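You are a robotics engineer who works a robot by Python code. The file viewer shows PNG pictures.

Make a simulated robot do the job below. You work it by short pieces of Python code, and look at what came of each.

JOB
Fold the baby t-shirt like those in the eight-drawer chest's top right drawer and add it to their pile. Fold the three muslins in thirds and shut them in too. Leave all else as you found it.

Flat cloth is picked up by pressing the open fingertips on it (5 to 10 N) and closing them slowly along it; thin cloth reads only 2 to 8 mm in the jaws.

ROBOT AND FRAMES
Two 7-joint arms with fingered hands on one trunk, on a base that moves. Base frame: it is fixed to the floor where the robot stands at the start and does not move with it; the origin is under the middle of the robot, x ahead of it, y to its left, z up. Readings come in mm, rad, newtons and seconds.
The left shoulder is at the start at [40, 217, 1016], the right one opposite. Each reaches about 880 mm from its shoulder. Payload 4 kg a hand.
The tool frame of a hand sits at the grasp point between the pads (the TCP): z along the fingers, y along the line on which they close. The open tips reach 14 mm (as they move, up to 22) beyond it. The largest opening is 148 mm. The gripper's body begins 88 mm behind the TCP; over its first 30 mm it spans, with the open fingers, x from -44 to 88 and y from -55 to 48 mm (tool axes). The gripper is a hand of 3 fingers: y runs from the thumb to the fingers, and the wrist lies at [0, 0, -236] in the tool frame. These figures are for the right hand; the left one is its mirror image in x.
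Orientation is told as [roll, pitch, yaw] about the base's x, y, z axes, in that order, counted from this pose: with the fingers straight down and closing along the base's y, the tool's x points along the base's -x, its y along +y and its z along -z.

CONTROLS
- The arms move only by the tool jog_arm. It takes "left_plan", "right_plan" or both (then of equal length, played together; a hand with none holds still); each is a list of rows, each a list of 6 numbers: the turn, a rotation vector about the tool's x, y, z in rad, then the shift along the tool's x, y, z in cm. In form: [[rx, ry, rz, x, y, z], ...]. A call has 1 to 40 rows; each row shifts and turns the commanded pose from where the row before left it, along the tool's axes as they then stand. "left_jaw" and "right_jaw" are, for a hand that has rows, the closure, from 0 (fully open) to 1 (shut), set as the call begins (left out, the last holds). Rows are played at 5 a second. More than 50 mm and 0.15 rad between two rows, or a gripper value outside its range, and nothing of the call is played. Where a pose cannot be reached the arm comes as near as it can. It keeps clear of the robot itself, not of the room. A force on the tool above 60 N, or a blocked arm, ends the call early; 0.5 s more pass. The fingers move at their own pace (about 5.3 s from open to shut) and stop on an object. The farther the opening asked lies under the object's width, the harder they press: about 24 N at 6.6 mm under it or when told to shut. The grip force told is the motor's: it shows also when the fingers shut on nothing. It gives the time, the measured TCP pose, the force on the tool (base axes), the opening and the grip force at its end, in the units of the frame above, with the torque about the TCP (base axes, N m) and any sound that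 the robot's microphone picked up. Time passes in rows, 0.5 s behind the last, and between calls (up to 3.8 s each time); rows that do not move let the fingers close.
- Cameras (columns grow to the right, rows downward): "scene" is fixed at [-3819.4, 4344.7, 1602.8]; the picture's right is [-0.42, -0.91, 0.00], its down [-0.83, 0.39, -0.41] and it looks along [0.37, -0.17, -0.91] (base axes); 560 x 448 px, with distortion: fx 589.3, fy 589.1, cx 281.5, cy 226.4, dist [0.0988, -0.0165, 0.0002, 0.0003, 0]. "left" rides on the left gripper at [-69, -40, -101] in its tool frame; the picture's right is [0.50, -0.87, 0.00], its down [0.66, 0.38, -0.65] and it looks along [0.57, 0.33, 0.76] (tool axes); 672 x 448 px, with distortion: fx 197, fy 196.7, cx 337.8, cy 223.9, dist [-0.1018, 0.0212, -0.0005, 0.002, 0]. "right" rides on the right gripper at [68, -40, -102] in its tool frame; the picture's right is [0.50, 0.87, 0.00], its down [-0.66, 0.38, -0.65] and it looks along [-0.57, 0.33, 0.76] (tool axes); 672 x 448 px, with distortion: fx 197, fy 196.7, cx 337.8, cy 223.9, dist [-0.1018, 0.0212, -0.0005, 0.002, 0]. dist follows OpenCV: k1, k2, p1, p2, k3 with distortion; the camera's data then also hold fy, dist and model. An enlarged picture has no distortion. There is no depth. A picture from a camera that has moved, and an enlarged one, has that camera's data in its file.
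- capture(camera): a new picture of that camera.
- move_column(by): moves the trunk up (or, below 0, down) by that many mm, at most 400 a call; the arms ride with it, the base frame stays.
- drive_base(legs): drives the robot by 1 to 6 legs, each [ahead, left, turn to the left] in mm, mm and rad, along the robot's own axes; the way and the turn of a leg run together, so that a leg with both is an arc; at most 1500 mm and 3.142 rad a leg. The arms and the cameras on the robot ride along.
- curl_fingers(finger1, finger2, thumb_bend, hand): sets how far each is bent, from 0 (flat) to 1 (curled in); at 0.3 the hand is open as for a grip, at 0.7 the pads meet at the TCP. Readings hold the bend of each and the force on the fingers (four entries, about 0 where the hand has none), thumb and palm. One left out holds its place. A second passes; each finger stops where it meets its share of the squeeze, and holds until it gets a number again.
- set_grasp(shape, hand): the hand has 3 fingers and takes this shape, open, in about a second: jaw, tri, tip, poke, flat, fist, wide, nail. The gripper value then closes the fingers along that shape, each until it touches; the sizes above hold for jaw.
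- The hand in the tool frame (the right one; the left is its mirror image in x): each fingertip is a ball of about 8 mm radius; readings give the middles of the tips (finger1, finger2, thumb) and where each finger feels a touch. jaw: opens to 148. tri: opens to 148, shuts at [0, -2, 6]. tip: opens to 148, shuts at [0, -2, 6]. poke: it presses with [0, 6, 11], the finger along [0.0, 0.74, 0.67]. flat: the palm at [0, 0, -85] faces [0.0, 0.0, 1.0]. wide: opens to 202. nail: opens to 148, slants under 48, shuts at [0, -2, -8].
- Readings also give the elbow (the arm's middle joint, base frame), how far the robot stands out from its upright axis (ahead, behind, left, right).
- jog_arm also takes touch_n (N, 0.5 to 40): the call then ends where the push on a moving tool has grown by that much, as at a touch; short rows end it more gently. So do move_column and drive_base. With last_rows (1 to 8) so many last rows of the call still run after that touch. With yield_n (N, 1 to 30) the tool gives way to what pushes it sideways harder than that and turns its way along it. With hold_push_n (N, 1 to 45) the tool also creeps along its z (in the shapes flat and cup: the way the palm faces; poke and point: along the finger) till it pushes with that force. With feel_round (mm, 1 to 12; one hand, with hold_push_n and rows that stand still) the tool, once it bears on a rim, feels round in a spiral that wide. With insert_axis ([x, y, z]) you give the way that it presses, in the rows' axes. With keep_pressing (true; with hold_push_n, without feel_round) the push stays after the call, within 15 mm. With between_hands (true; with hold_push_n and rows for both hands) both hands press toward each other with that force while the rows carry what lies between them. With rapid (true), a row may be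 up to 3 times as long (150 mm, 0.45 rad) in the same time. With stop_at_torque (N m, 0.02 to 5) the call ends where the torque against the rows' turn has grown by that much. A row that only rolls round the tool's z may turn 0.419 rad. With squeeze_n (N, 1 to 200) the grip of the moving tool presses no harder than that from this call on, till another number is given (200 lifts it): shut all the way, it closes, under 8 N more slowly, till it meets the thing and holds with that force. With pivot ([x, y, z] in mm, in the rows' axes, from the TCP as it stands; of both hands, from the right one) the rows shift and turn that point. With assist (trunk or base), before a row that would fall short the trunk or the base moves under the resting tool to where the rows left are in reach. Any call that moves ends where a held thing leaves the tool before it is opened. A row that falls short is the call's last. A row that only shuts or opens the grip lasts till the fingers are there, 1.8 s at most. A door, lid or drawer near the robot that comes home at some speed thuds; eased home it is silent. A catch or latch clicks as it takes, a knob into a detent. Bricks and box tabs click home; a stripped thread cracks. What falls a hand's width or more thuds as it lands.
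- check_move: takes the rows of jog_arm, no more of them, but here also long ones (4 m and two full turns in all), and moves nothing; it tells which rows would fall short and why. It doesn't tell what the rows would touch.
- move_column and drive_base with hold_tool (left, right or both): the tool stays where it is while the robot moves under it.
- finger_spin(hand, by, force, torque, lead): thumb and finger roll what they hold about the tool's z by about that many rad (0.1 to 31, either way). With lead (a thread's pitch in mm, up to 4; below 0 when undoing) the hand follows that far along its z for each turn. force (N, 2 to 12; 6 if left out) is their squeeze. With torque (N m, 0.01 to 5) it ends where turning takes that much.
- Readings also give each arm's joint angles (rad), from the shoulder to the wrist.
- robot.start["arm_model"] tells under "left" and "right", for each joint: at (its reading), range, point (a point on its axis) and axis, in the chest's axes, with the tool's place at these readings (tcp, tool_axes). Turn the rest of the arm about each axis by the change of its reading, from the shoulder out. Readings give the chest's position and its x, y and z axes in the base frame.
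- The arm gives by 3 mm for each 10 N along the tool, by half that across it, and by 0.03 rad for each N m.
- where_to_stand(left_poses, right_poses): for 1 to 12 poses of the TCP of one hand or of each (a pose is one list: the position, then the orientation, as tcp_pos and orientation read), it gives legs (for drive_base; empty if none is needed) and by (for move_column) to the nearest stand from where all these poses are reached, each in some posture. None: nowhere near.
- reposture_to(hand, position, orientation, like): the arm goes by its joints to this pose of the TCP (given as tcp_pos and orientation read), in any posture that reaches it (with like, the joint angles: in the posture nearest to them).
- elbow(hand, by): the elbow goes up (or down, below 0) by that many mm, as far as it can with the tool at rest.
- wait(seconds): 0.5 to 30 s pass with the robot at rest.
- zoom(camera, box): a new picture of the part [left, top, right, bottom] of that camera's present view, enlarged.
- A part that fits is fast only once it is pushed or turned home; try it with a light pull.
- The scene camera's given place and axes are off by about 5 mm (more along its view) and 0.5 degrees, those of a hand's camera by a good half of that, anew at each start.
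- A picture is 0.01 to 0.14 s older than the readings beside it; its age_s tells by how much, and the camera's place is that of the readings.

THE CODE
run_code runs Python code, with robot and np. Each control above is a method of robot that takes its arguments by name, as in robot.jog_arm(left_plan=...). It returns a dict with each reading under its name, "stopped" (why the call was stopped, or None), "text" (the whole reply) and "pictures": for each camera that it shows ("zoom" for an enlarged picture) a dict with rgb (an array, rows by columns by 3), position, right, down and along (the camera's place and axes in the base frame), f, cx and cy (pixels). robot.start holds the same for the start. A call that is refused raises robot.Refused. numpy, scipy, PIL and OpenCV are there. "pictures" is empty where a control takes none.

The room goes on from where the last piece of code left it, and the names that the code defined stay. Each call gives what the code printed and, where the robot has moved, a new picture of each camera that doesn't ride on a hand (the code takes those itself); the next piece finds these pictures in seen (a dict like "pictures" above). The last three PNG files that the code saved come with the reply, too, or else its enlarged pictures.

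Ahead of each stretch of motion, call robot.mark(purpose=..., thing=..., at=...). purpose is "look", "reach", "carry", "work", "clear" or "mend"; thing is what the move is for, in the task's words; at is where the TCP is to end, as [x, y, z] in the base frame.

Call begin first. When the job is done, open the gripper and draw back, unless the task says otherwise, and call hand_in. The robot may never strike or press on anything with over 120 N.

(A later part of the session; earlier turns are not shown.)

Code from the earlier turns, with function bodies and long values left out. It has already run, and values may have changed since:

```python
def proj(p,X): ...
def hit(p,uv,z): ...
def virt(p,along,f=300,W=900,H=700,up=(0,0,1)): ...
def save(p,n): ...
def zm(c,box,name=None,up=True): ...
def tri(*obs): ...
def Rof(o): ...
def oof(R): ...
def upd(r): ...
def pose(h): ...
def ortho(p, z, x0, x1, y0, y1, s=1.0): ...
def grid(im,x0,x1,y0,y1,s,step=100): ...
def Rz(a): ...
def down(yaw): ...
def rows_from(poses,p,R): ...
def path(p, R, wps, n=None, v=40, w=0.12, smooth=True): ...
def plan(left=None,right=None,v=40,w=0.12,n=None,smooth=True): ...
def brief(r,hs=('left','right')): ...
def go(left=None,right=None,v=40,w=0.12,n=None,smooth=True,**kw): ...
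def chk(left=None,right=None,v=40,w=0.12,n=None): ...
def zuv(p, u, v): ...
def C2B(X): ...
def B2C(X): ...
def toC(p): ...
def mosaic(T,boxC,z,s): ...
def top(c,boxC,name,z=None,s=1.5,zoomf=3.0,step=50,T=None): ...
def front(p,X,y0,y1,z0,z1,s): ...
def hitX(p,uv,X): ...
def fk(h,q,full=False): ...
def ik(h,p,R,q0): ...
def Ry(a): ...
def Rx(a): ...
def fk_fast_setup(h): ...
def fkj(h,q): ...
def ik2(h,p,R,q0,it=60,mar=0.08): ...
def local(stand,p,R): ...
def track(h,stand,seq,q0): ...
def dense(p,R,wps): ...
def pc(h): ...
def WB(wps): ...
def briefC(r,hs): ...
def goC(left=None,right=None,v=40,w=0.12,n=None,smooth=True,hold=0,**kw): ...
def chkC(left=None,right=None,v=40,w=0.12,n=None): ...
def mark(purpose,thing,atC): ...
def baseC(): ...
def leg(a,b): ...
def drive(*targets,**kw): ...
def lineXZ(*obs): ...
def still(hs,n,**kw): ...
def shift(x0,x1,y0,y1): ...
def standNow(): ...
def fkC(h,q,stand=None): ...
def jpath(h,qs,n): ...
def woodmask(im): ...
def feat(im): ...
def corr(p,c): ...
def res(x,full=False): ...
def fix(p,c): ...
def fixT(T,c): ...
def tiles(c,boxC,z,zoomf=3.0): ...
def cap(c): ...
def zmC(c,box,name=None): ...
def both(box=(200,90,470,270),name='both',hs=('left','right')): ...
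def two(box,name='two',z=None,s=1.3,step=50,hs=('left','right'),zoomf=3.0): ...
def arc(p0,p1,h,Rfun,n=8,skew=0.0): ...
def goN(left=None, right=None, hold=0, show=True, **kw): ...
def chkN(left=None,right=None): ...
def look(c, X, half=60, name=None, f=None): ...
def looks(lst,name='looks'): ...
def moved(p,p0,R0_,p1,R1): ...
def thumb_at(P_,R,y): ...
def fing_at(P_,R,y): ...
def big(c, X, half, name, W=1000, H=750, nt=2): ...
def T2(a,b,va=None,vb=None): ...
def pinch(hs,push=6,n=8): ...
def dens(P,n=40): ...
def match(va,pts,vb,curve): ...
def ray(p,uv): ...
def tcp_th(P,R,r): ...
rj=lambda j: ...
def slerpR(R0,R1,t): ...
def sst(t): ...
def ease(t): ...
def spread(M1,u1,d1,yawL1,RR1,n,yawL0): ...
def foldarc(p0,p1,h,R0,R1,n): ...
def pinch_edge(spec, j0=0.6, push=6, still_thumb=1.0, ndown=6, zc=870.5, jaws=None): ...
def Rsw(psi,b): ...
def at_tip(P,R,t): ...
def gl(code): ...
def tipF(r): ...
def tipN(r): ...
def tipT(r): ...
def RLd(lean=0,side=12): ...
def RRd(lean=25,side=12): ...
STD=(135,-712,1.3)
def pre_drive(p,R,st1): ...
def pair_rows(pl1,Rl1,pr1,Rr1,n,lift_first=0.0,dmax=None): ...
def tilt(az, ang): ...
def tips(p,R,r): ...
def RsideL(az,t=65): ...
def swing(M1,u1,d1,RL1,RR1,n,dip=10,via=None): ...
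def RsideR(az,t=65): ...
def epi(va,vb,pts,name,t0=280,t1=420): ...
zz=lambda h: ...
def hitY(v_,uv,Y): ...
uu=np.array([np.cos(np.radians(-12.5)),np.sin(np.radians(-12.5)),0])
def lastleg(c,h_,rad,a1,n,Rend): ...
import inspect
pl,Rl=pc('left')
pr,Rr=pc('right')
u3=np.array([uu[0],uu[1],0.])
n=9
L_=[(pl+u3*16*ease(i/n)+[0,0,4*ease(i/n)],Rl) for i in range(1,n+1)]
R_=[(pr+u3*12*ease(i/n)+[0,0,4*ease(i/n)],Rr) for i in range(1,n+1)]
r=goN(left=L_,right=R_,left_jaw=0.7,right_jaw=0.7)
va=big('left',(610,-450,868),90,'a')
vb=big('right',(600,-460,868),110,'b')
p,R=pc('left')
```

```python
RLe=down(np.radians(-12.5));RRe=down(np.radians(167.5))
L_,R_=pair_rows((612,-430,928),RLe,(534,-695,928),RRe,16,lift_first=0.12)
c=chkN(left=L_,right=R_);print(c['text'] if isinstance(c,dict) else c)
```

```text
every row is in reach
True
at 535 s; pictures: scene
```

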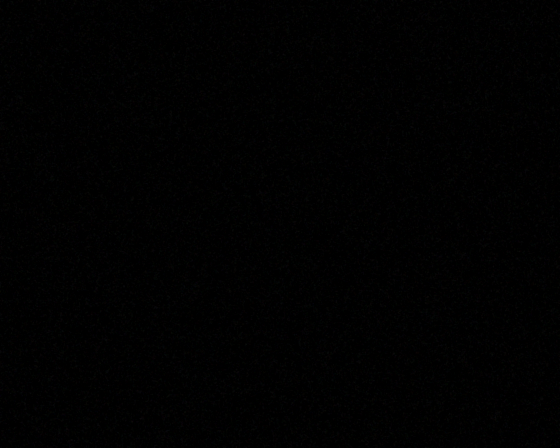

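```python
def rise_turn(h,p1,R1,n,k=3):
    p0,Ra=pc(h);p1=np.array(p1,float);out=[]
    for i in range(1,n+1):
        th=ease(max(0,(i-k+1)/(n-k+1)));tz=np.sin(0.5*np.pi*min(1,i/(n*0.6)))
        p=p0+(p1-p0)*th;p[2]=p0[2]+(p1[2]-p0[2])*tz
        out.append((p,slerpR(Ra,R1,th)))
    return out
L_=rise_turn('left',(612,-430,928),RLe,19);R_=rise_turn('right',(534,-695,928),RRe,19)
mark('reach','pink muslin',(612,-430,928))
r=goN(left=L_,right=R_,left_jaw=0.6,right_jaw=0.6)
T=two((450,710,-760,-370),s=1.7)
va=big('left',(605,-450,866),90,'a')
vb=big('right',(545,-680,866),90,'b')
```

```text
t 539.6   baseC [ 141. -702.] 0.327 cz 1150.0
  left [ 612.7 -430.1  927.8] [ 0.004 -0.005 -0.218] F [0.1 0.4 0. ] gap 57.0 grip 0.1 ff [0.1, 0.0, 0.1, 0.0, 0.0, 0.1] q [ 1.74  0.44 -1.78  1.58 -1.95  1.71 -1.52] el [ 391. -256. 1201.]
  right [ 533.7 -694.7  928.1] [2.000e-03 0.000e+00 2.923e+00] F [ 0.1 -0.2  1.1] gap 59.2 grip 0.0 ff [0.0, 0.1, 0.1, 0.1, 0.0, 0.0] q [ 1.92  0.55 -1.95  2.24 -1.87  1.47  0.17] el [ 597. -952. 1253.]
at 540 s; pictures: scene, two.png, a.png, b.png
```

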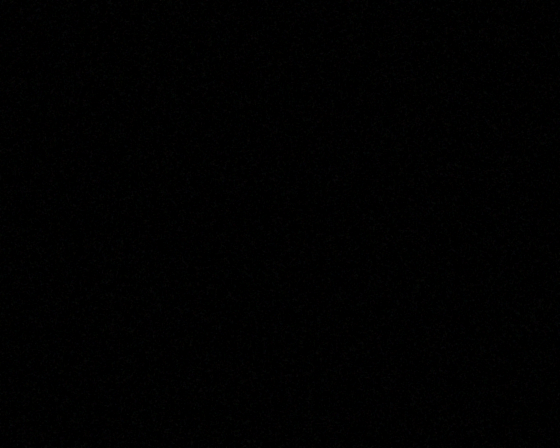

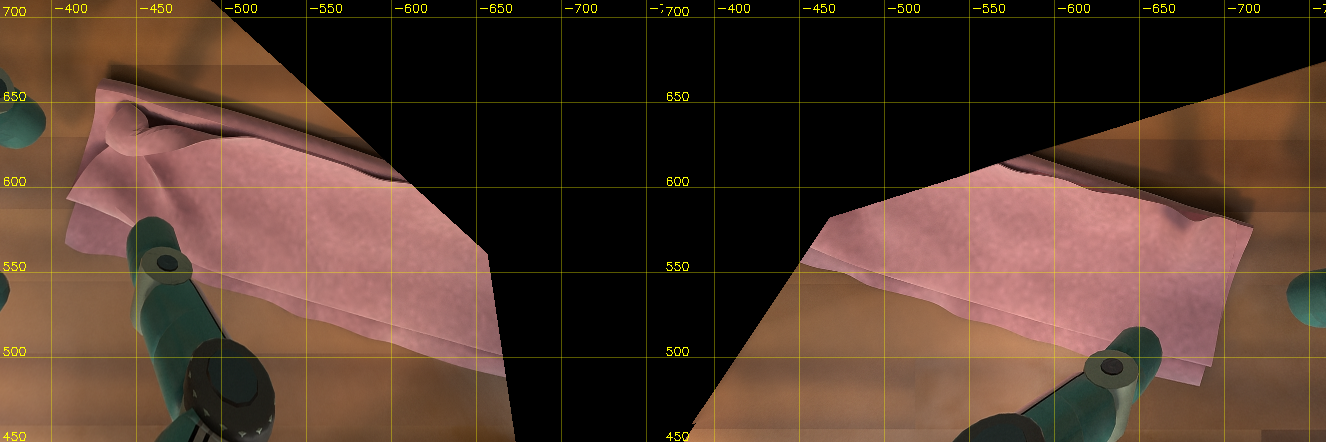

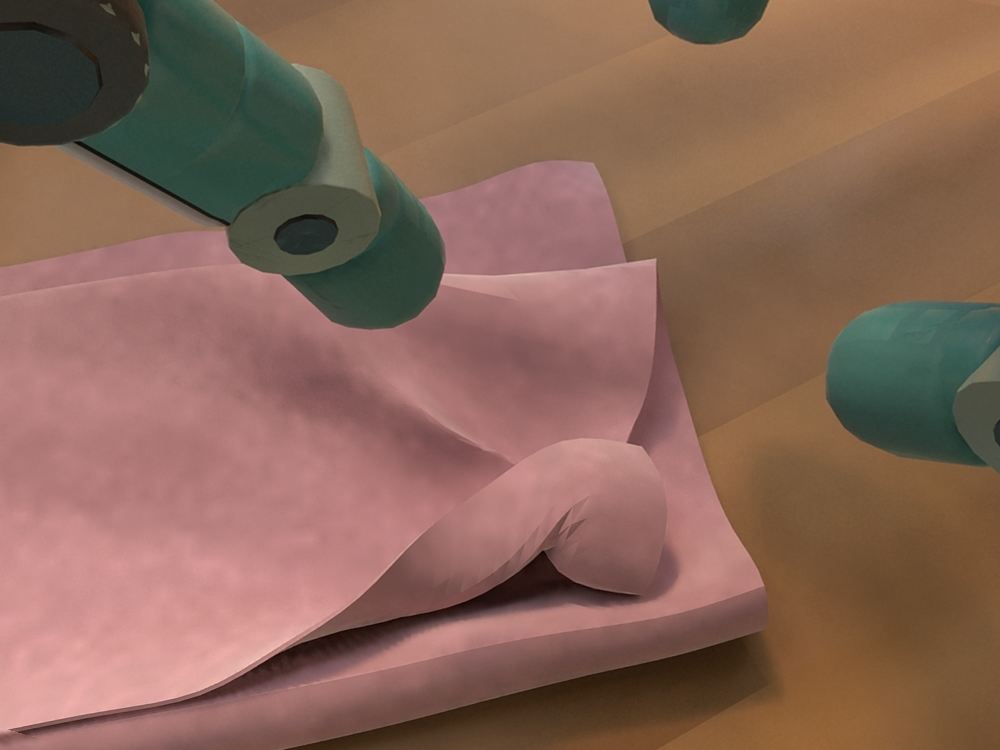

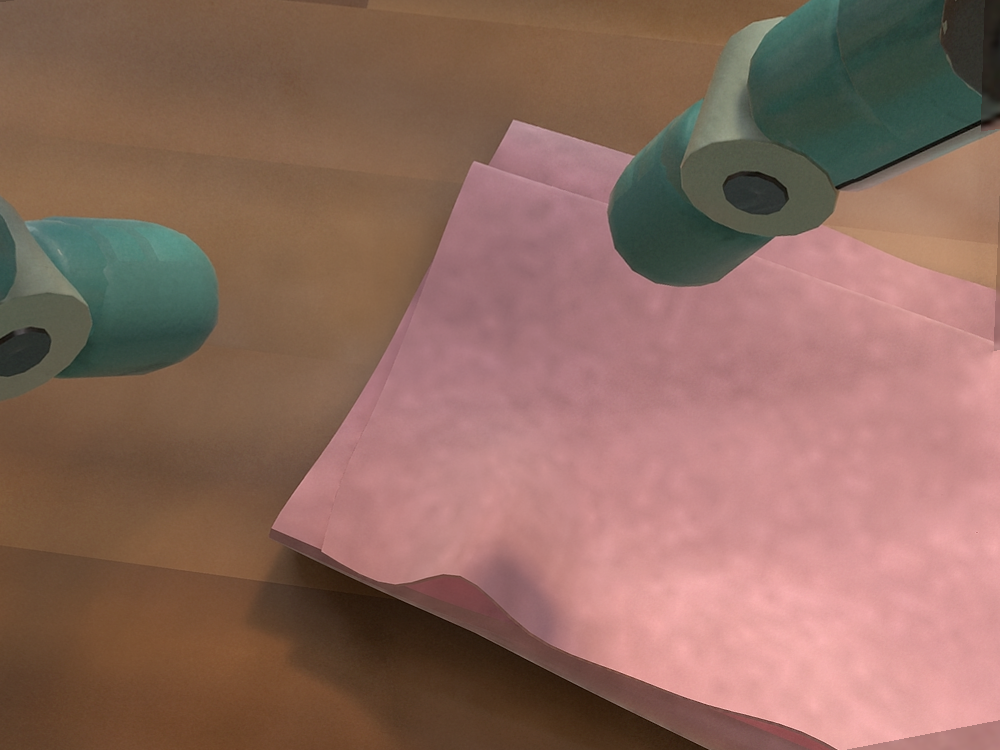

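```python
r6=rj(0.6)
def thp(x,y,z,R=RLe,r=r6):
    p=tcp_th((x,y,0),R,r);p[2]=z;return p
pts=[(606,-464,920),(605,-461,905),(606,-459,892),(609,-458,885),(616,-457,883),(625,-455,883),(634,-453,883),(643,-451,883),(650,-449,883),(654,-448,884),(655,-448,890),(653,-448,902),(648,-450,915),(642,-452,924)]
mark('work','pink muslin corner',thp(654,-448,884))
r=goN(left=[(thp(*q),RLe) for q in pts])
va=big('left',(615,-450,866),90,'a')
T=two((450,710,-760,-370),s=1.7)
```

```text
t 543.1   baseC [ 141. -702.] 0.327 cz 1149.6
  left [ 650.2 -415.6  923.7] [-0.005  0.    -0.218] F [ 0.2 -0.1 -0.5] gap 57.0 grip 0.0 ff [0.0, 0.0, 0.0, 0.0, 0.1, 0.0] q [ 1.71  0.37 -1.78  1.37 -1.93  1.73 -1.67] el [ 406. -273. 1194.]
at 543 s; pictures: scene, a.png, two.png
```

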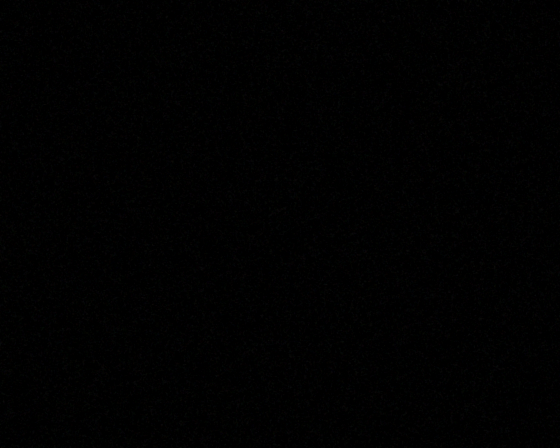

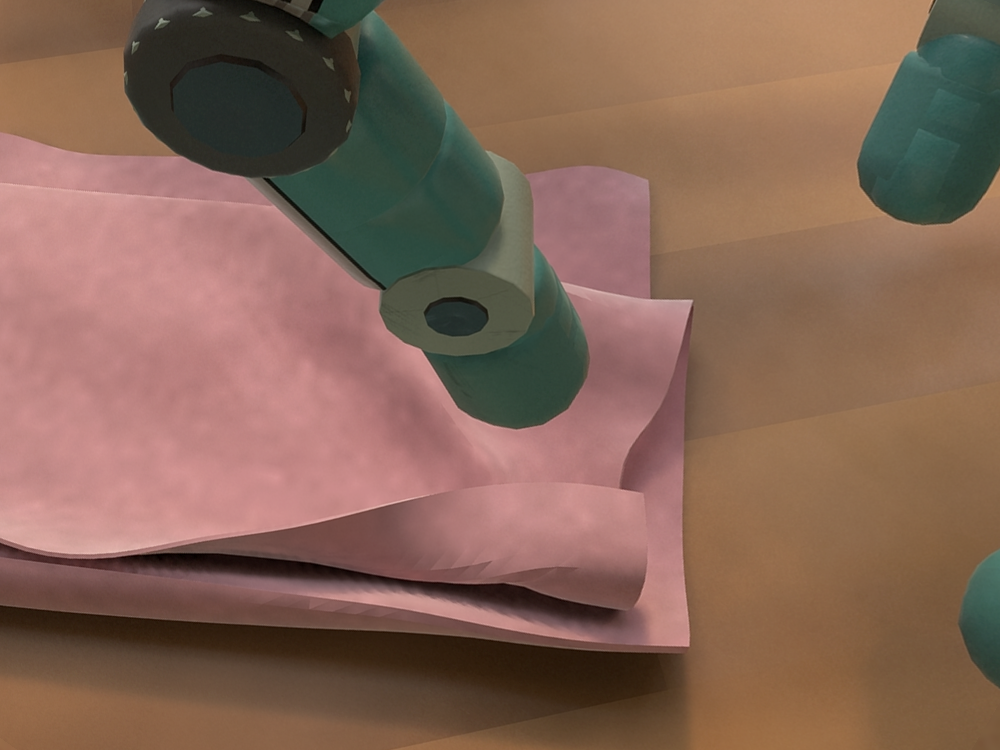

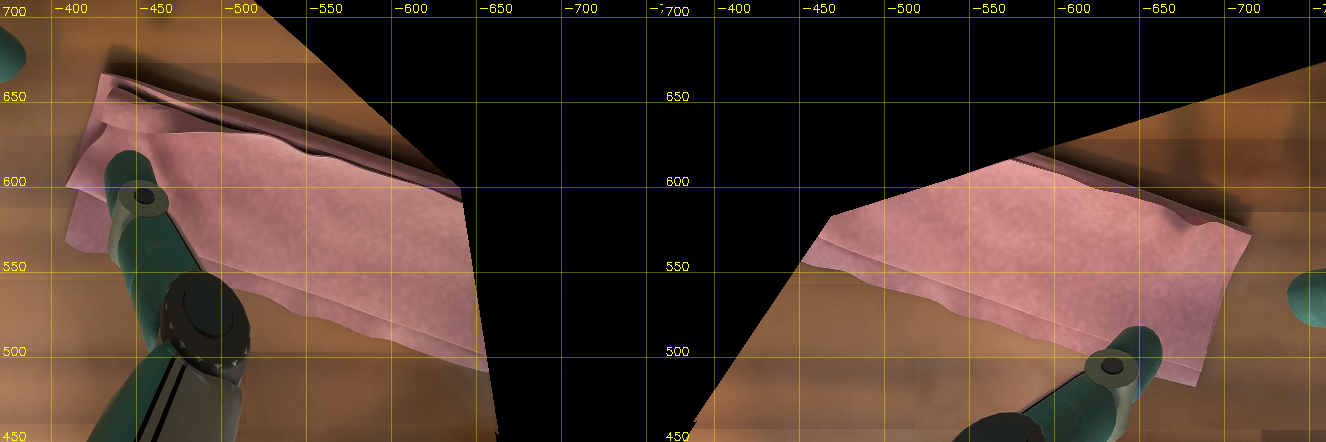

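```python
pts=[(641,-450,914),(640,-448,900),(639,-447,889),(640,-447,883),(644,-448,881.5),(651,-449,881),(659,-450,881),(667,-451,880.5),(675,-452,880),(680,-453,880.5),(681,-453,886),(678,-453,898),(668,-452,912),(652,-450,920),(636,-448,922)]
mark('work','pink muslin corner',thp(680,-453,880.5))
r=goN(left=[(thp(*q),RLe) for q in pts])
va=big('left',(615,-450,866),90,'a')
T=two((450,710,-760,-370),s=1.7)
```

```text
t 546.5   baseC [ 141. -702.] 0.327 cz 1149.6
  left [ 643.5 -412.3  922.3] [ 0.007  0.002 -0.218] F [ 0.6  0.1 -0.3] gap 57.0 grip 0.1 ff [0.0, 0.0, 0.0, 0.1, 0.1, 0.1] q [ 1.72  0.39 -1.8   1.41 -1.94  1.71 -1.65] el [ 403. -269. 1197.]
at 547 s; pictures: scene, a.png, two.png
```

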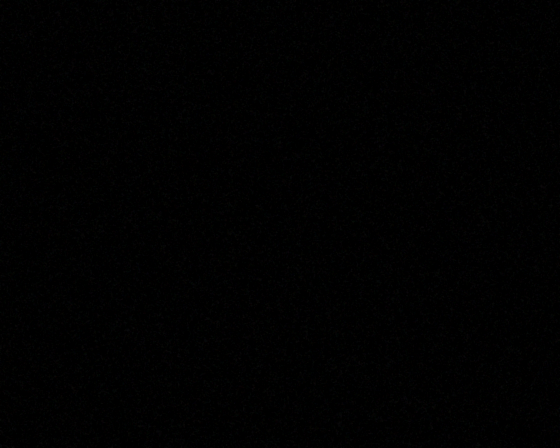

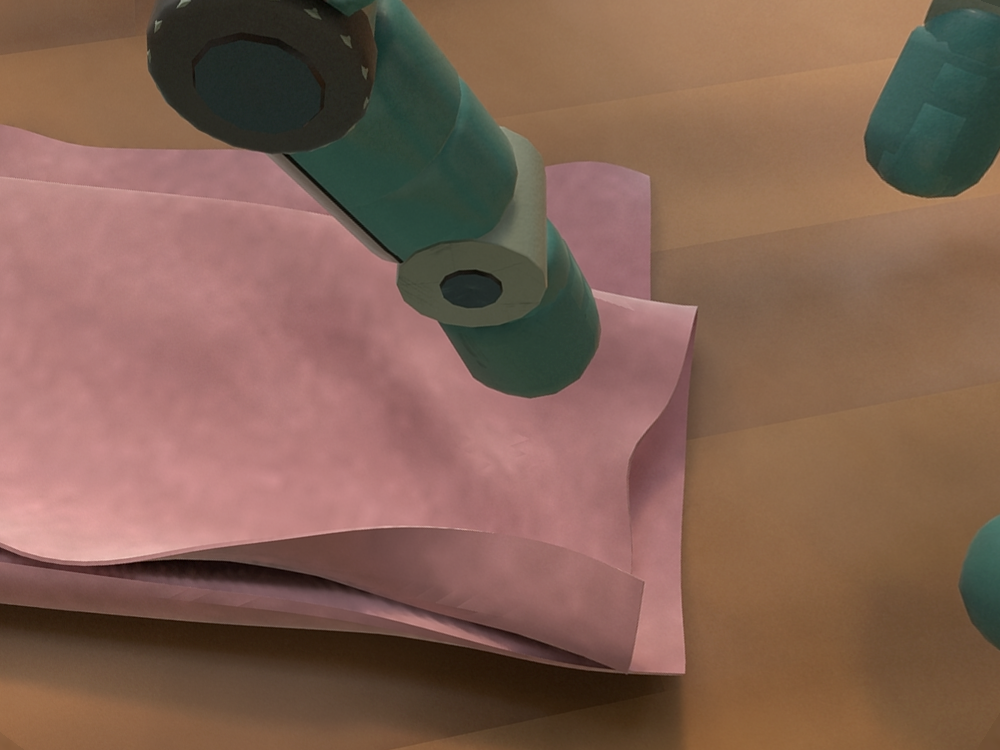

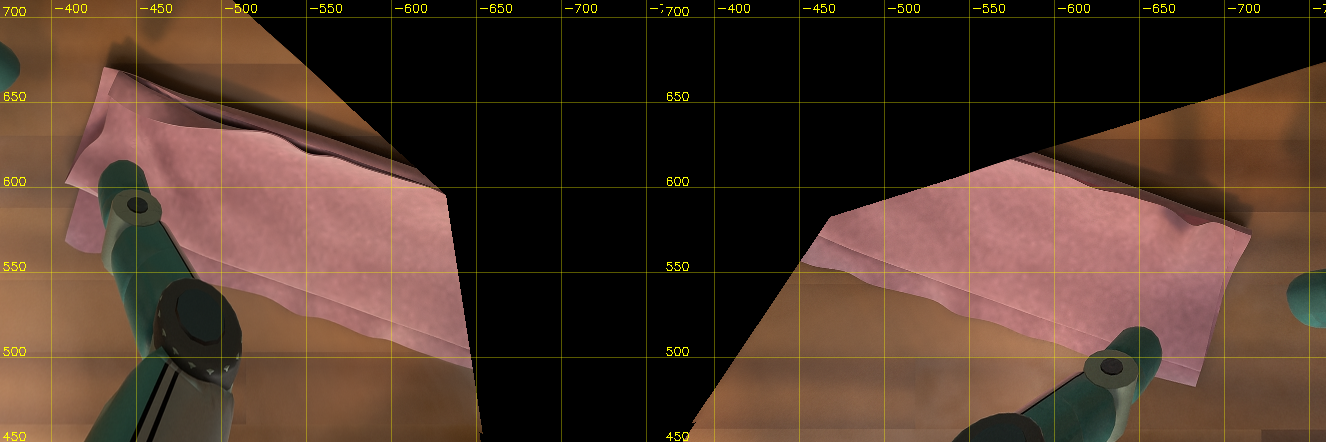

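```python
RLe=down(np.radians(-16));RRe=down(np.radians(162))
mark('reach','pink muslin',(615,-453,871))
r=pinch_edge({'left':((612,-462),RLe),'right':((542,-659),RRe)},ndown=7,zc=871.5)
both(box=(170,60,510,300))
```

```text
t 548.4   baseC [ 141. -702.] 0.327 cz 1149.6
  left [ 622.3 -425.6  871.5] [-0.003  0.    -0.281] F [-0.2 -0.1  0. ] gap 57.0 grip 0.0 ff [0.0, 0.0, 0.0, 0.0, 0.0, 0.1] q [ 1.64  0.42 -1.81  1.52 -1.98  1.62 -1.58] el [ 399. -261. 1166.]
  right [ 530.6 -694.3  871.3] [0.005 0.    2.829] F [ 0.2 -0.9  0.8] gap 59.2 grip 0.1 ff [0.0, 0.0, 0.1, 0.0, 0.0, 0.0] q [ 1.81  0.52 -2.02  2.24 -2.02  1.41  0.35] el [ 608. -941. 1215.]
t 549.6   baseC [ 141. -702.] 0.327 cz 1149.6
  left [ 622.1 -426.1  870.4] [-0.007 -0.002 -0.281] F [-0.   0.3  6.2] gap 59.2 grip 0.0 ff [0.0, 2.0, 0.0, 0.1, 0.0, 0.0] q [ 1.63  0.41 -1.81  1.51 -1.98  1.62 -1.58] el [ 399. -261. 1165.]
  right [ 530.4 -693.9  870.2] [0.000e+00 2.000e-03 2.829e+00] F [-0.3 -0.5  7.3] gap 59.5 grip 0.1 ff [0.5, 0.5, 0.1, 0.0, 0.0, 0.0] q [ 1.8   0.52 -2.02  2.24 -2.02  1.4   0.35] el [ 608. -941. 1213.]
  >> left_mean force: [-0.5, 0.16, 4.96]
  >> left_touch: [-, [30.7, 19.9, 15.3], -]
  >> right_mean force: [0.4, -0.35, 4.86]
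  >> right_touch: [[32.4, 16.7, 15.3], [-31.7, 19.8, 14.9], -]
t 552.7   baseC [ 141. -702.] 0.327 cz 1149.6
  left [ 615.1 -454.4  871.5] [ 0.002  0.002 -0.281] F [ 0.6 -0.3  5.5] gap 3.2 grip 24.3 ff [0.1, 0.0, 0.1, 0.0, 0.1, 0.0] q [ 1.64  0.37 -1.8   1.56 -2.    1.63 -1.49] el [ 408. -273. 1166.]
  right [ 539.7 -667.7  871.5] [0.004 0.003 2.829] F [-0.3 -1.3  5.5] gap 2.9 grip 24.2 ff [0.0, 0.0, 0.0, 0.0, 0.1, 0.0] q [ 1.79  0.45 -2.    2.15 -1.99  1.41  0.32] el [ 611. -916. 1213.]
at 553 s; pictures: scene, both.png
```

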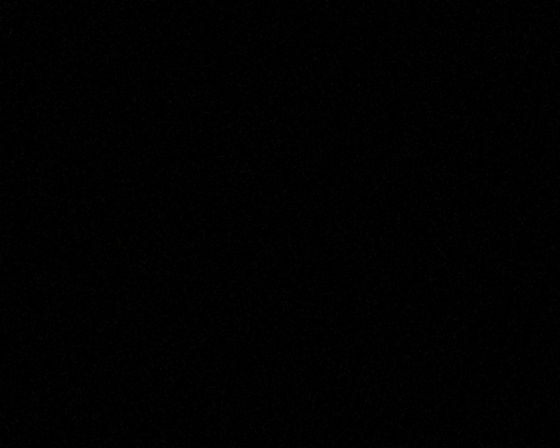

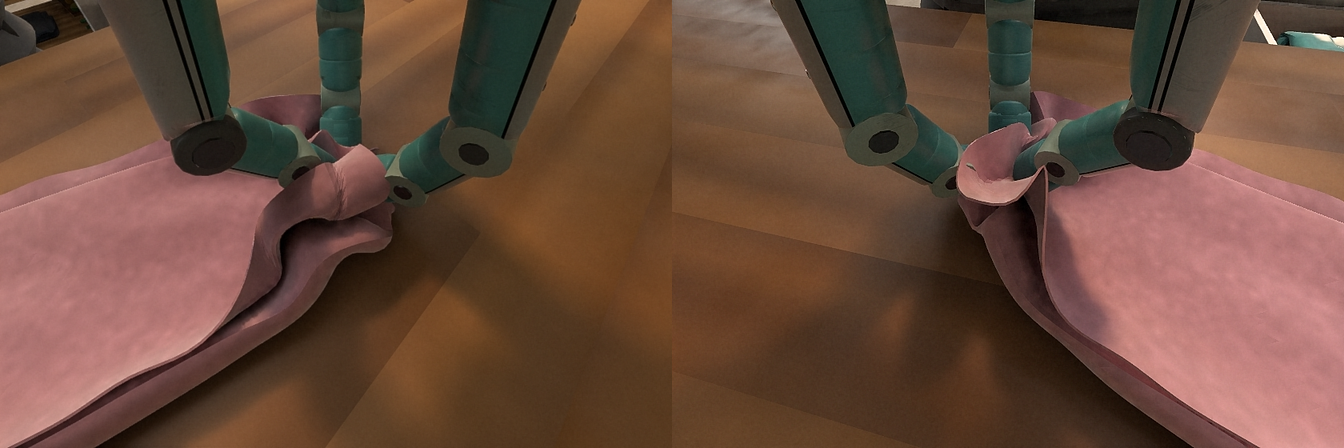

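```python
pl,Rl=pc('left');pr,Rr=pc('right')
print(np.linalg.norm(pl-pr))
mark('carry','pink muslin',pl+[0,0,35])
n=5
r=goN(left=[(pl+[0,0,35*ease(i/n)],Rl) for i in range(1,n+1)],right=[(pr+[0,0,35*ease(i/n)],Rr) for i in range(1,n+1)])
both(box=(140,40,540,320))
va=big('left',pc('left')[0]+[0,-10,-15],90,'a')
vb=big('right',pc('right')[0]+[0,10,-15],90,'b')
```

```text
226.1913570408914
t 554.5   baseC [ 141. -702.] 0.327 cz 1149.5
  left [ 614.2 -453.8  903.9] [ 0.002  0.005 -0.281] F [ 0.1 -0.1 -0.2] gap 2.9 grip 24.4 ff [0.1, 0.0, 0.0, 0.1, 0.1, 0.0] q [ 1.7   0.38 -1.79  1.58 -1.96  1.68 -1.52] el [ 406. -271. 1188.]
  right [ 538.9 -667.1  904.4] [0.005 0.    2.829] F [-0.6  0.3  0.9] gap 2.9 grip 24.1 ff [0.1, 0.1, 0.1, 0.1, 0.1, 0.0] q [ 1.86  0.46 -1.95  2.16 -1.91  1.46  0.28] el [ 606. -921. 1235.]
at 554 s; pictures: scene, both.png, a.png, b.png
```

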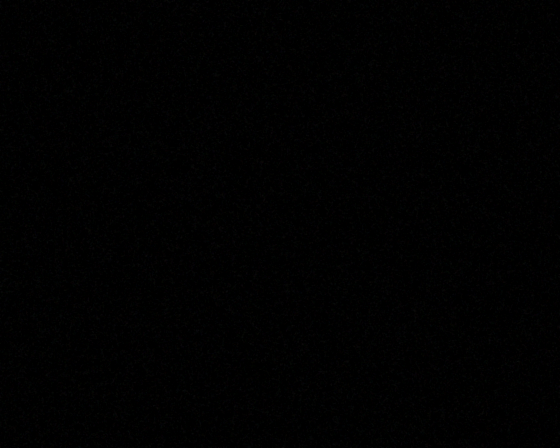

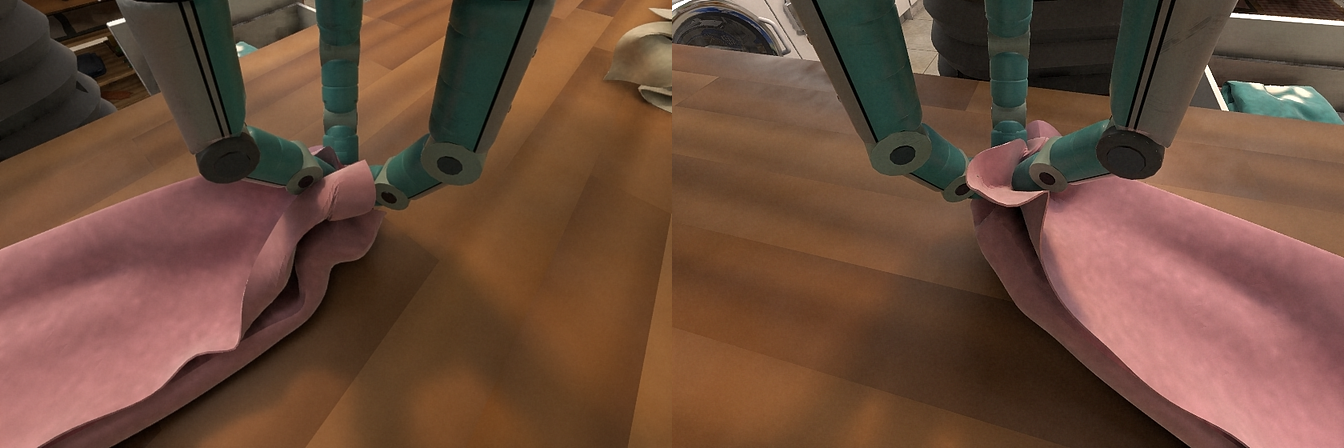

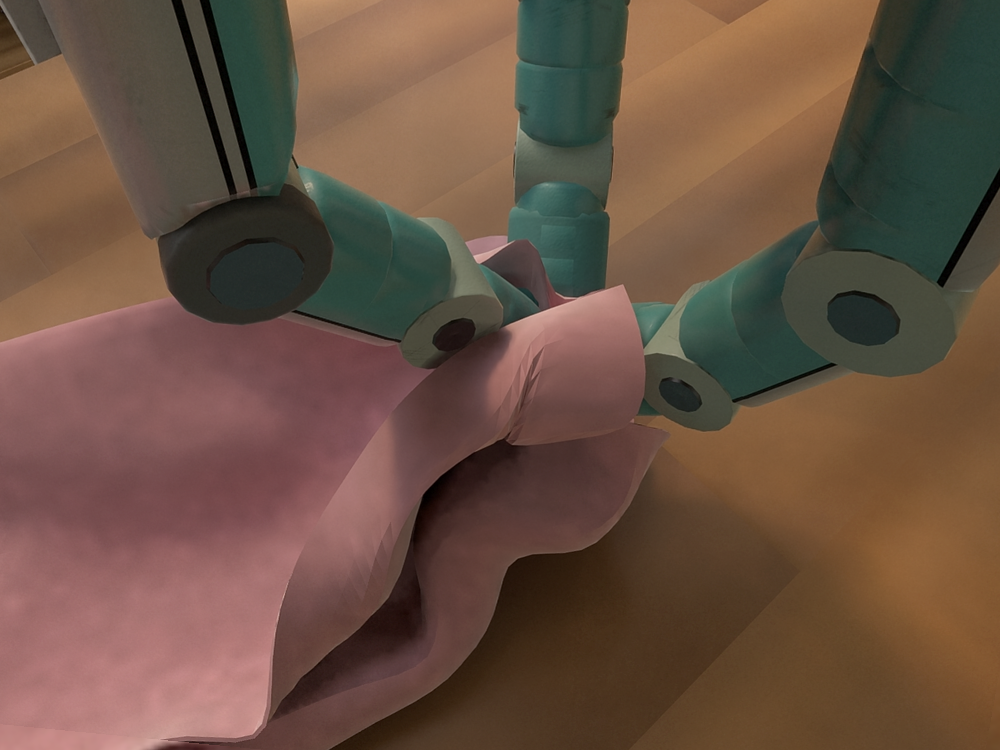

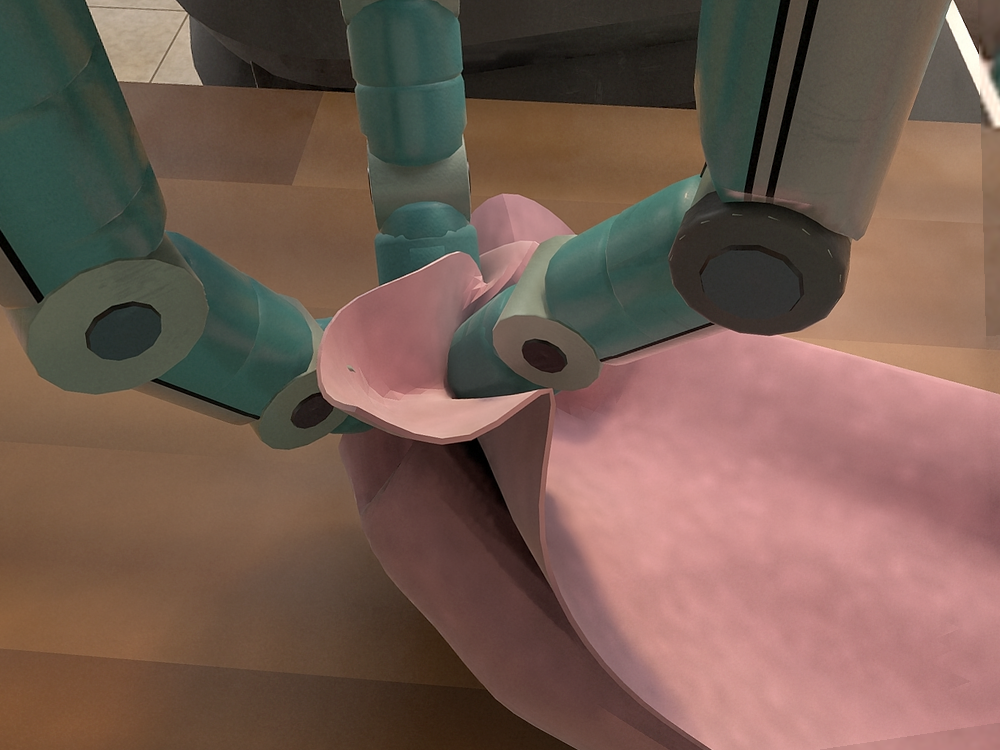

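```python
pl,Rl=pc('left');pr,Rr=pc('right')
mark('carry','pink muslin',pl+[0,0,55])
n=5
r=goN(left=[(pl+[0,0,55*ease(i/n)],Rl) for i in range(1,n+1)],right=[(pr+[0,0,55*ease(i/n)],Rr) for i in range(1,n+1)],hold=1)
va=big('left',pc('left')[0]+[0,-40,-35],130,'a')
vb=big('right',pc('right')[0]+[20,40,-35],130,'b')
```

```text
t 555.9   baseC [ 141. -702.] 0.327 cz 1149.6
  left [ 613.9 -453.8  959.1] [ 0.002  0.004 -0.283] F [ 0.5 -0.2 -0.2] gap 2.9 grip 24.4 ff [0.0, 0.0, 0.0, 0.0, 0.0, 0.0] q [ 1.8   0.38 -1.78  1.57 -1.9   1.75 -1.57] el [ 400. -274. 1224.]
  right [ 539.1 -667.6  959.5] [0.003 0.    2.829] F [-0.  -0.1  0.5] gap 2.9 grip 24.2 ff [0.1, 0.0, 0.1, 0.0, 0.0, 0.0] q [ 1.96  0.48 -1.88  2.15 -1.79  1.53  0.2 ] el [ 595. -932. 1270.]
at 556 s; pictures: scene, a.png, b.png
```

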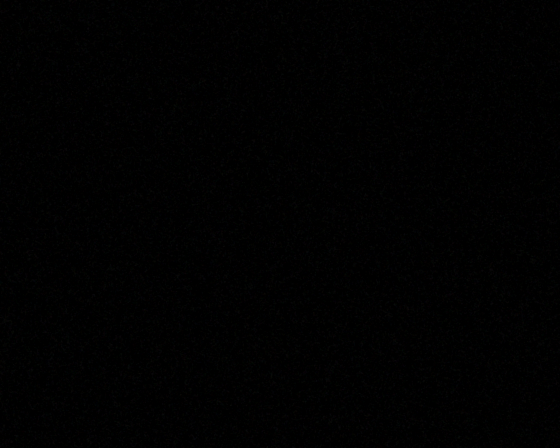

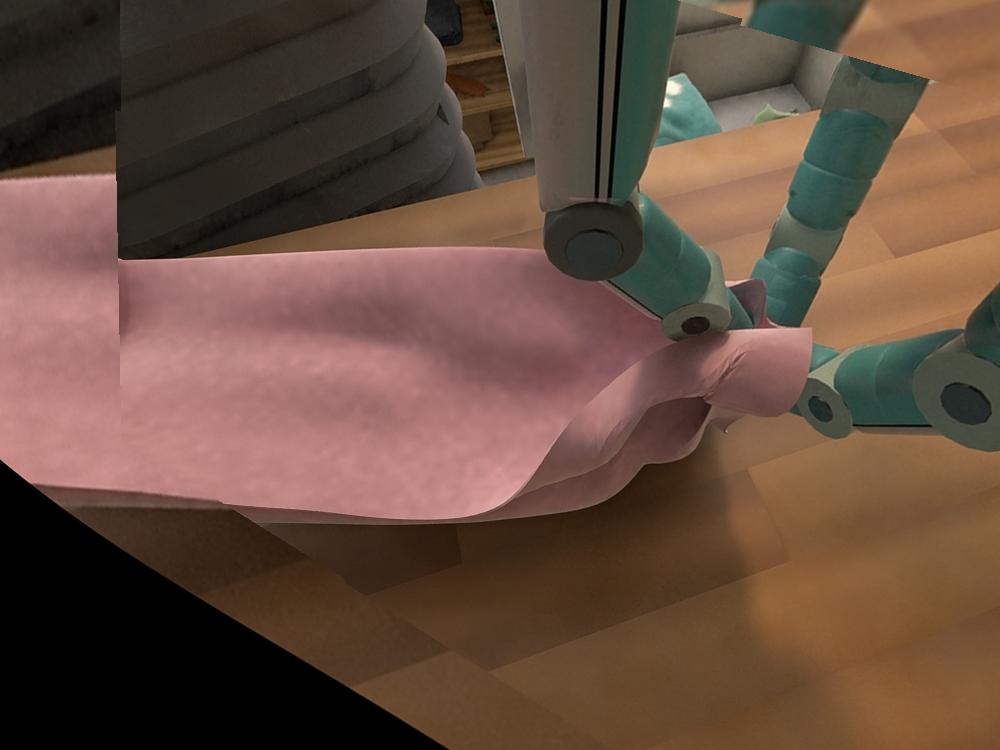

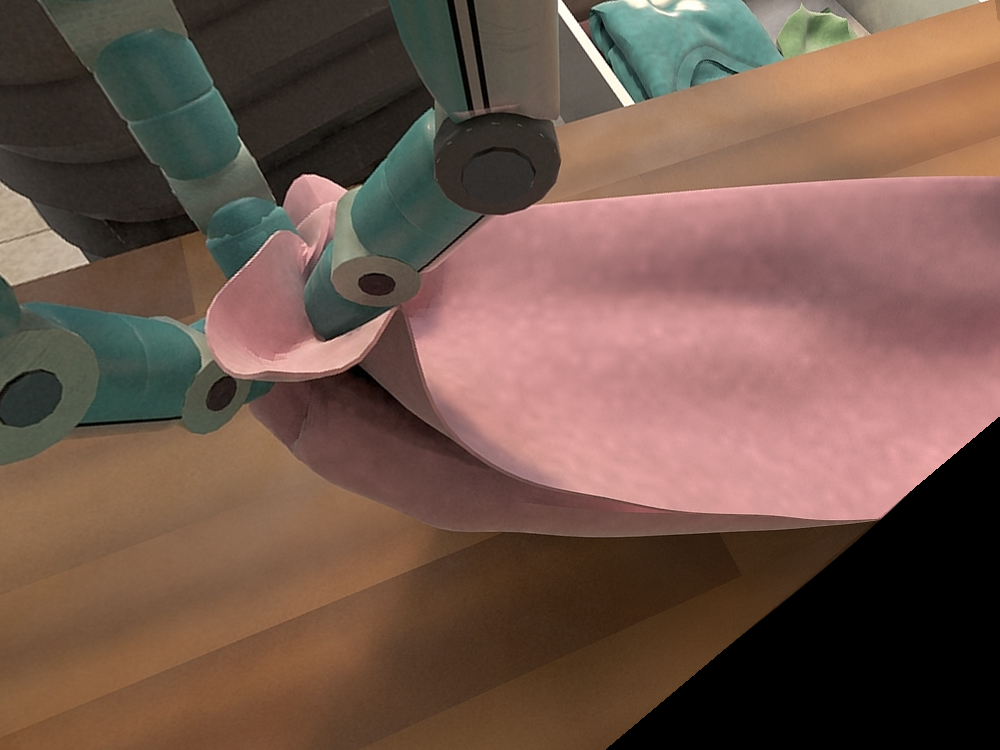

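```python
for X in [(567,-409,856),(590,-415,856),(615,-420,856),(640,-425,880),(615,-450,856),(600,-500,856)]: print(X,np.round(proj(va,np.array([X],float))))
for X in [(483,-686,856),(510,-695,856),(540,-705,856),(565,-712,880),(530,-660,856)]: print(X,np.round(proj(vb,np.array([X],float))))
both(box=(140,40,540,320))
```

```text
(567, -409, 856) [[656. 284.]]
(590, -415, 856) [[666. 334.]]
(615, -420, 856) [[683. 392.]]
(640, -425, 880) [[723. 437.]]
(615, -450, 856) [[611. 416.]]
(600, -500, 856) [[473. 420.]]
(483, -686, 856) [[296. 338.]]
(510, -695, 856) [[289. 403.]]
(540, -705, 856) [[281. 484.]]
(565, -712, 880) [[249. 548.]]
(530, -660, 856) [[392. 416.]]
at 556 s; pictures: both.png
```

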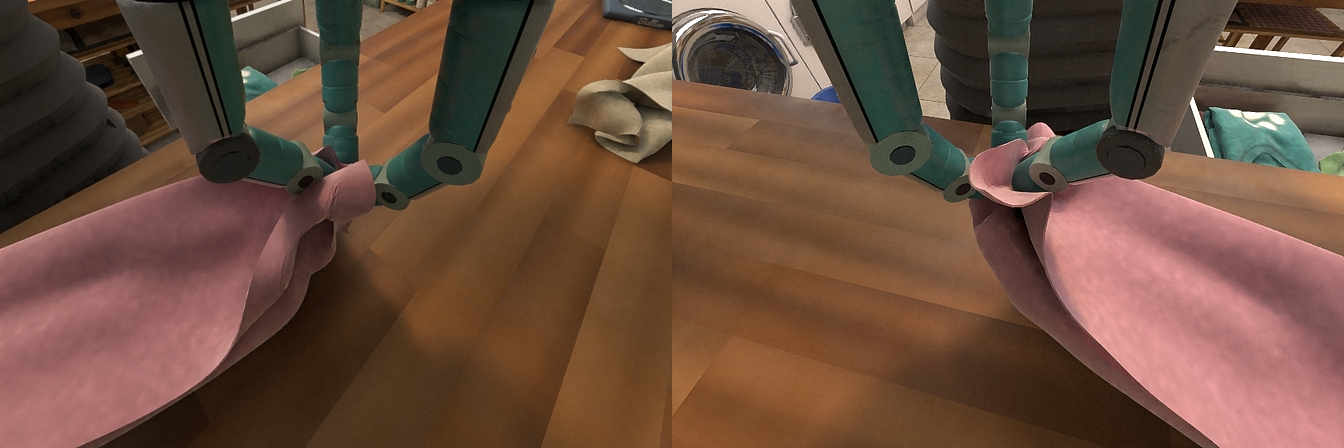

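```python
pl1,Rl1=pre_drive([159,-168,975],RLd(0,6),STD);pr1,Rr1=pre_drive([382,-168,975],RRd(8,6),STD)
print(np.round(pl1),np.round(pr1))
L_,R_=pair_rows(pl1,Rl1,pr1,Rr1,12)
print([round(np.linalg.norm(a[0]-b[0])) for a,b in zip(L_,R_)])
chkN(left=L_,right=R_)
```

```text
[ 604. -416.  975.] [ 730. -600.  975.]
[222, 216, 211, 206, 202, 201, 201, 204, 208, 213, 219, 223]
every row is in reach
at 556 s; pictures: scene
```

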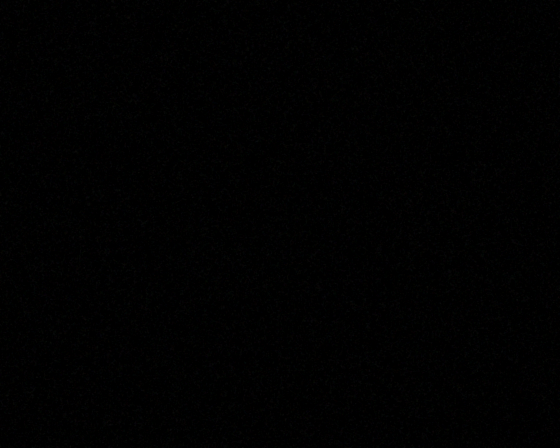

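```python
al=pl1+Rl1[:,2]*6;ar=pr1+Rr1[:,2]*6
L_,R_=swing((al+ar)/2,al-ar,np.linalg.norm(al-ar),Rl1,Rr1,12,dip=2)
mark('carry','pink muslin',(270,-168,975))
if chkN(left=L_,right=R_):
    goN(left=L_,right=R_)
    r=drive(STD)
    both(box=(100,20,572,335))
    T=two((90,520,-440,-40),z=690,s=1.5)
```

```text
d0 226.6
every row is in reach
t 559.9   baseC [ 141. -702.] 0.327 cz 1149.6
  left [ 604.5 -416.2  974.8] [ 0.    -0.106  0.602] F [0.9 0.  0.2] gap 2.9 grip 23.6 ff [0.1, 0.0, 0.0, 0.0, 0.0, 0.0] q [ 1.8   0.49 -1.72  1.7  -2.05  1.81 -0.67] el [ 374. -241. 1223.]
  right [ 731.1 -600.8  975.2] [ 0.14   0.11  -2.546] F [-0.7  0.   0.4] gap 2.6 grip 24.4 ff [0.1, 0.1, 0.0, 0.1, 0.0, 0.0] q [ 1.96  0.24 -2.06  1.39 -1.75  1.55 -1.25] el [ 591. -845. 1276.]
[[-11.8   -2.17   0.97]]
t 562.8   baseC [ 137. -713.] 1.311 cz 1149.5
  left [ 152.1 -169.4  974.2] [-0.002 -0.106  1.586] F [-0.1 -0.4  0. ] gap 2.9 grip 24.0 ff [0.0, 0.0, 0.1, 0.0, 0.0, 0.0] q [ 1.8   0.49 -1.72  1.7  -2.05  1.81 -0.67] el [-120. -265. 1223.]
  right [ 375.  -166.5  974.9] [ 0.141  0.106 -1.564] F [-0.3 -0.3  0.3] gap 2.6 grip 23.9 ff [0.0, 0.0, 0.0, 0.1, 0.0, 0.0] q [ 1.96  0.24 -2.06  1.39 -1.75  1.55 -1.25] el [ 502. -419. 1276.]
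at 563 s; pictures: scene, both.png, two.png
```

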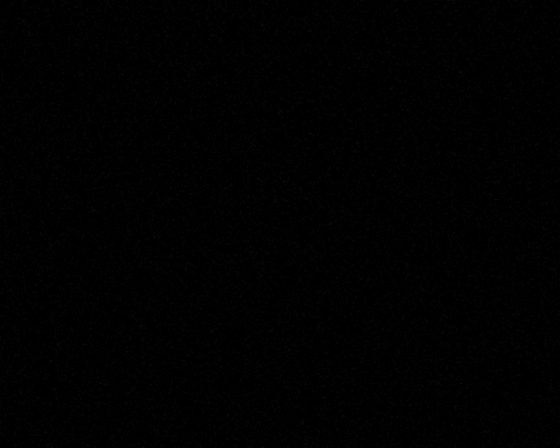

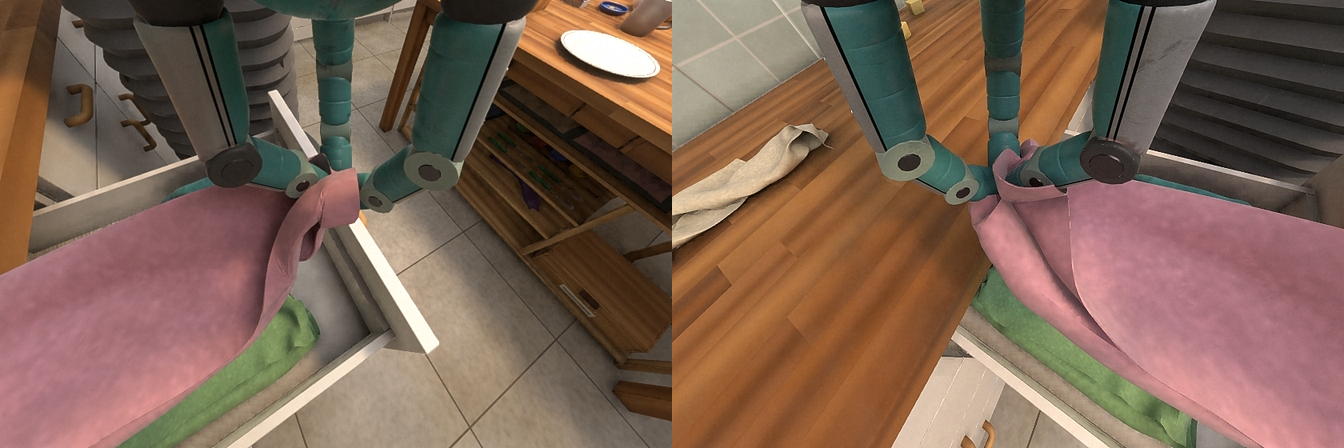

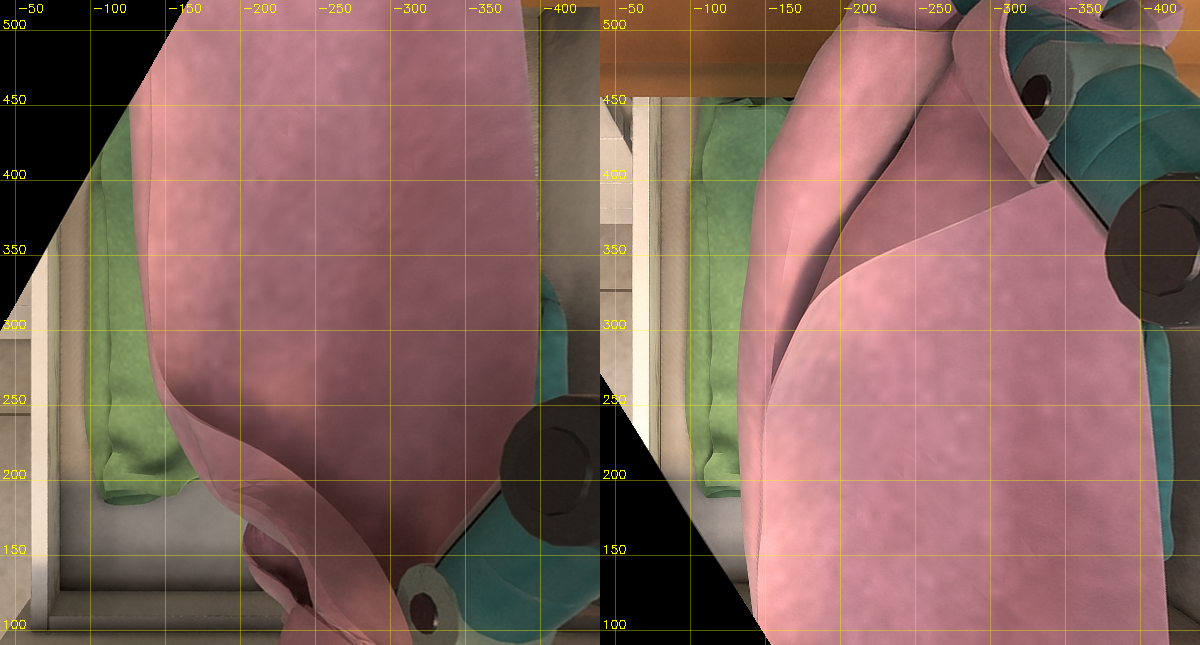

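```python
Lw=[((172,-174,860),RLd(0,9)),((177,-174,795),RLd(0,10)),((179,-157,755),RLd(0,11)),((181,-154,714),RLd(0,12))]
Rw=[((366,-174,860),RRd(15,9)),((366,-174,795),RRd(21,11)),((374,-157,755),RRd(26,12)),((402,-154,717),RRd(30,12))]
c=chkC(left=Lw,right=Rw);print(c['text'])
```

```text
every row is in reach
every row is in reach
left fingertips at the last pose, as now bent (base frame): [[210.0, -88.0, 711.0], [212.0, -103.0, 708.0], [223.0, -95.0, 709.0]]
right fingertips at the last pose, as now bent (base frame): [[434.0, -28.0, 716.0], [438.0, -42.0, 712.0], [423.0, -36.0, 708.0]]
at 563 s; pictures: scene
```

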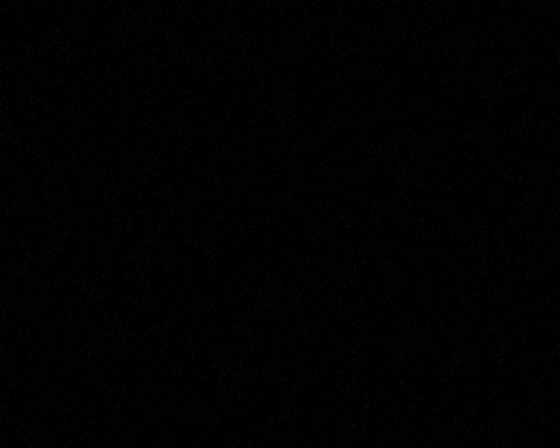

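```python
from scipy.interpolate import PchipInterpolator
def thru(h,W,ns):
    p0,Ra=pc(h);P=np.array([p0]+[np.array(p,float) for p,_ in W]);Rs=[Ra]+[R for _,R in W]
    ts=np.concatenate([[0],np.cumsum(ns)])
    tt=np.concatenate([[-1],ts,[ts[-1]+1]]);PP=np.vstack([P[:1],P,P[-1:]])
    f=PchipInterpolator(tt,PP);out=[]
    for i in range(1,int(ts[-1])+1):
        k=min(np.searchsorted(ts,i,side='left'),len(ts)-1)
        out.append((f(i),slerpR(Rs[k-1],Rs[k],(i-ts[k-1])/(ts[k]-ts[k-1]))))
    return out
ns=[5,3,4,6]
L_=thru('left',Lw,ns);R_=thru('right',Rw,ns)
print([round(np.linalg.norm(a[0]-b[0])) for a,b in zip(L_,R_)])
mark('carry','pink muslin',(291,-154,715))
if chkN(left=L_,right=R_):
    r=goN(left=L_,right=R_)
    both(box=(100,20,572,335))
    T=two((110,500,-300,-50),z=695,s=2.0)
```

```text
[220, 214, 206, 198, 194, 192, 190, 189, 189, 190, 193, 195, 199, 204, 210, 215, 219, 221]
every row is in reach
t 568.5   baseC [ 137. -713.] 1.31 cz 1148.5
  left [ 181.  -154.3  714.8] [ 0.002 -0.211  1.571] F [0.9 0.1 0.1] gap 2.9 grip 23.8 ff [0.1, 0.0, 0.0, 0.0, 0.0, 0.0] q [ 1.45  0.3  -2.07  1.48 -2.24  1.21 -0.28] el [ -53. -257. 1093.]
  right [ 403.  -154.7  716.8] [ 0.525  0.213 -1.573] F [-0.8 -1.2  2. ] gap 2.6 grip 23.8 ff [0.0, 0.0, 0.1, 0.0, 0.1, 0.0] q [ 1.45 -0.   -2.27  1.1  -2.29  1.45 -0.85] el [ 424. -376. 1087.]
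at 569 s; pictures: scene, both.png, two.png
```

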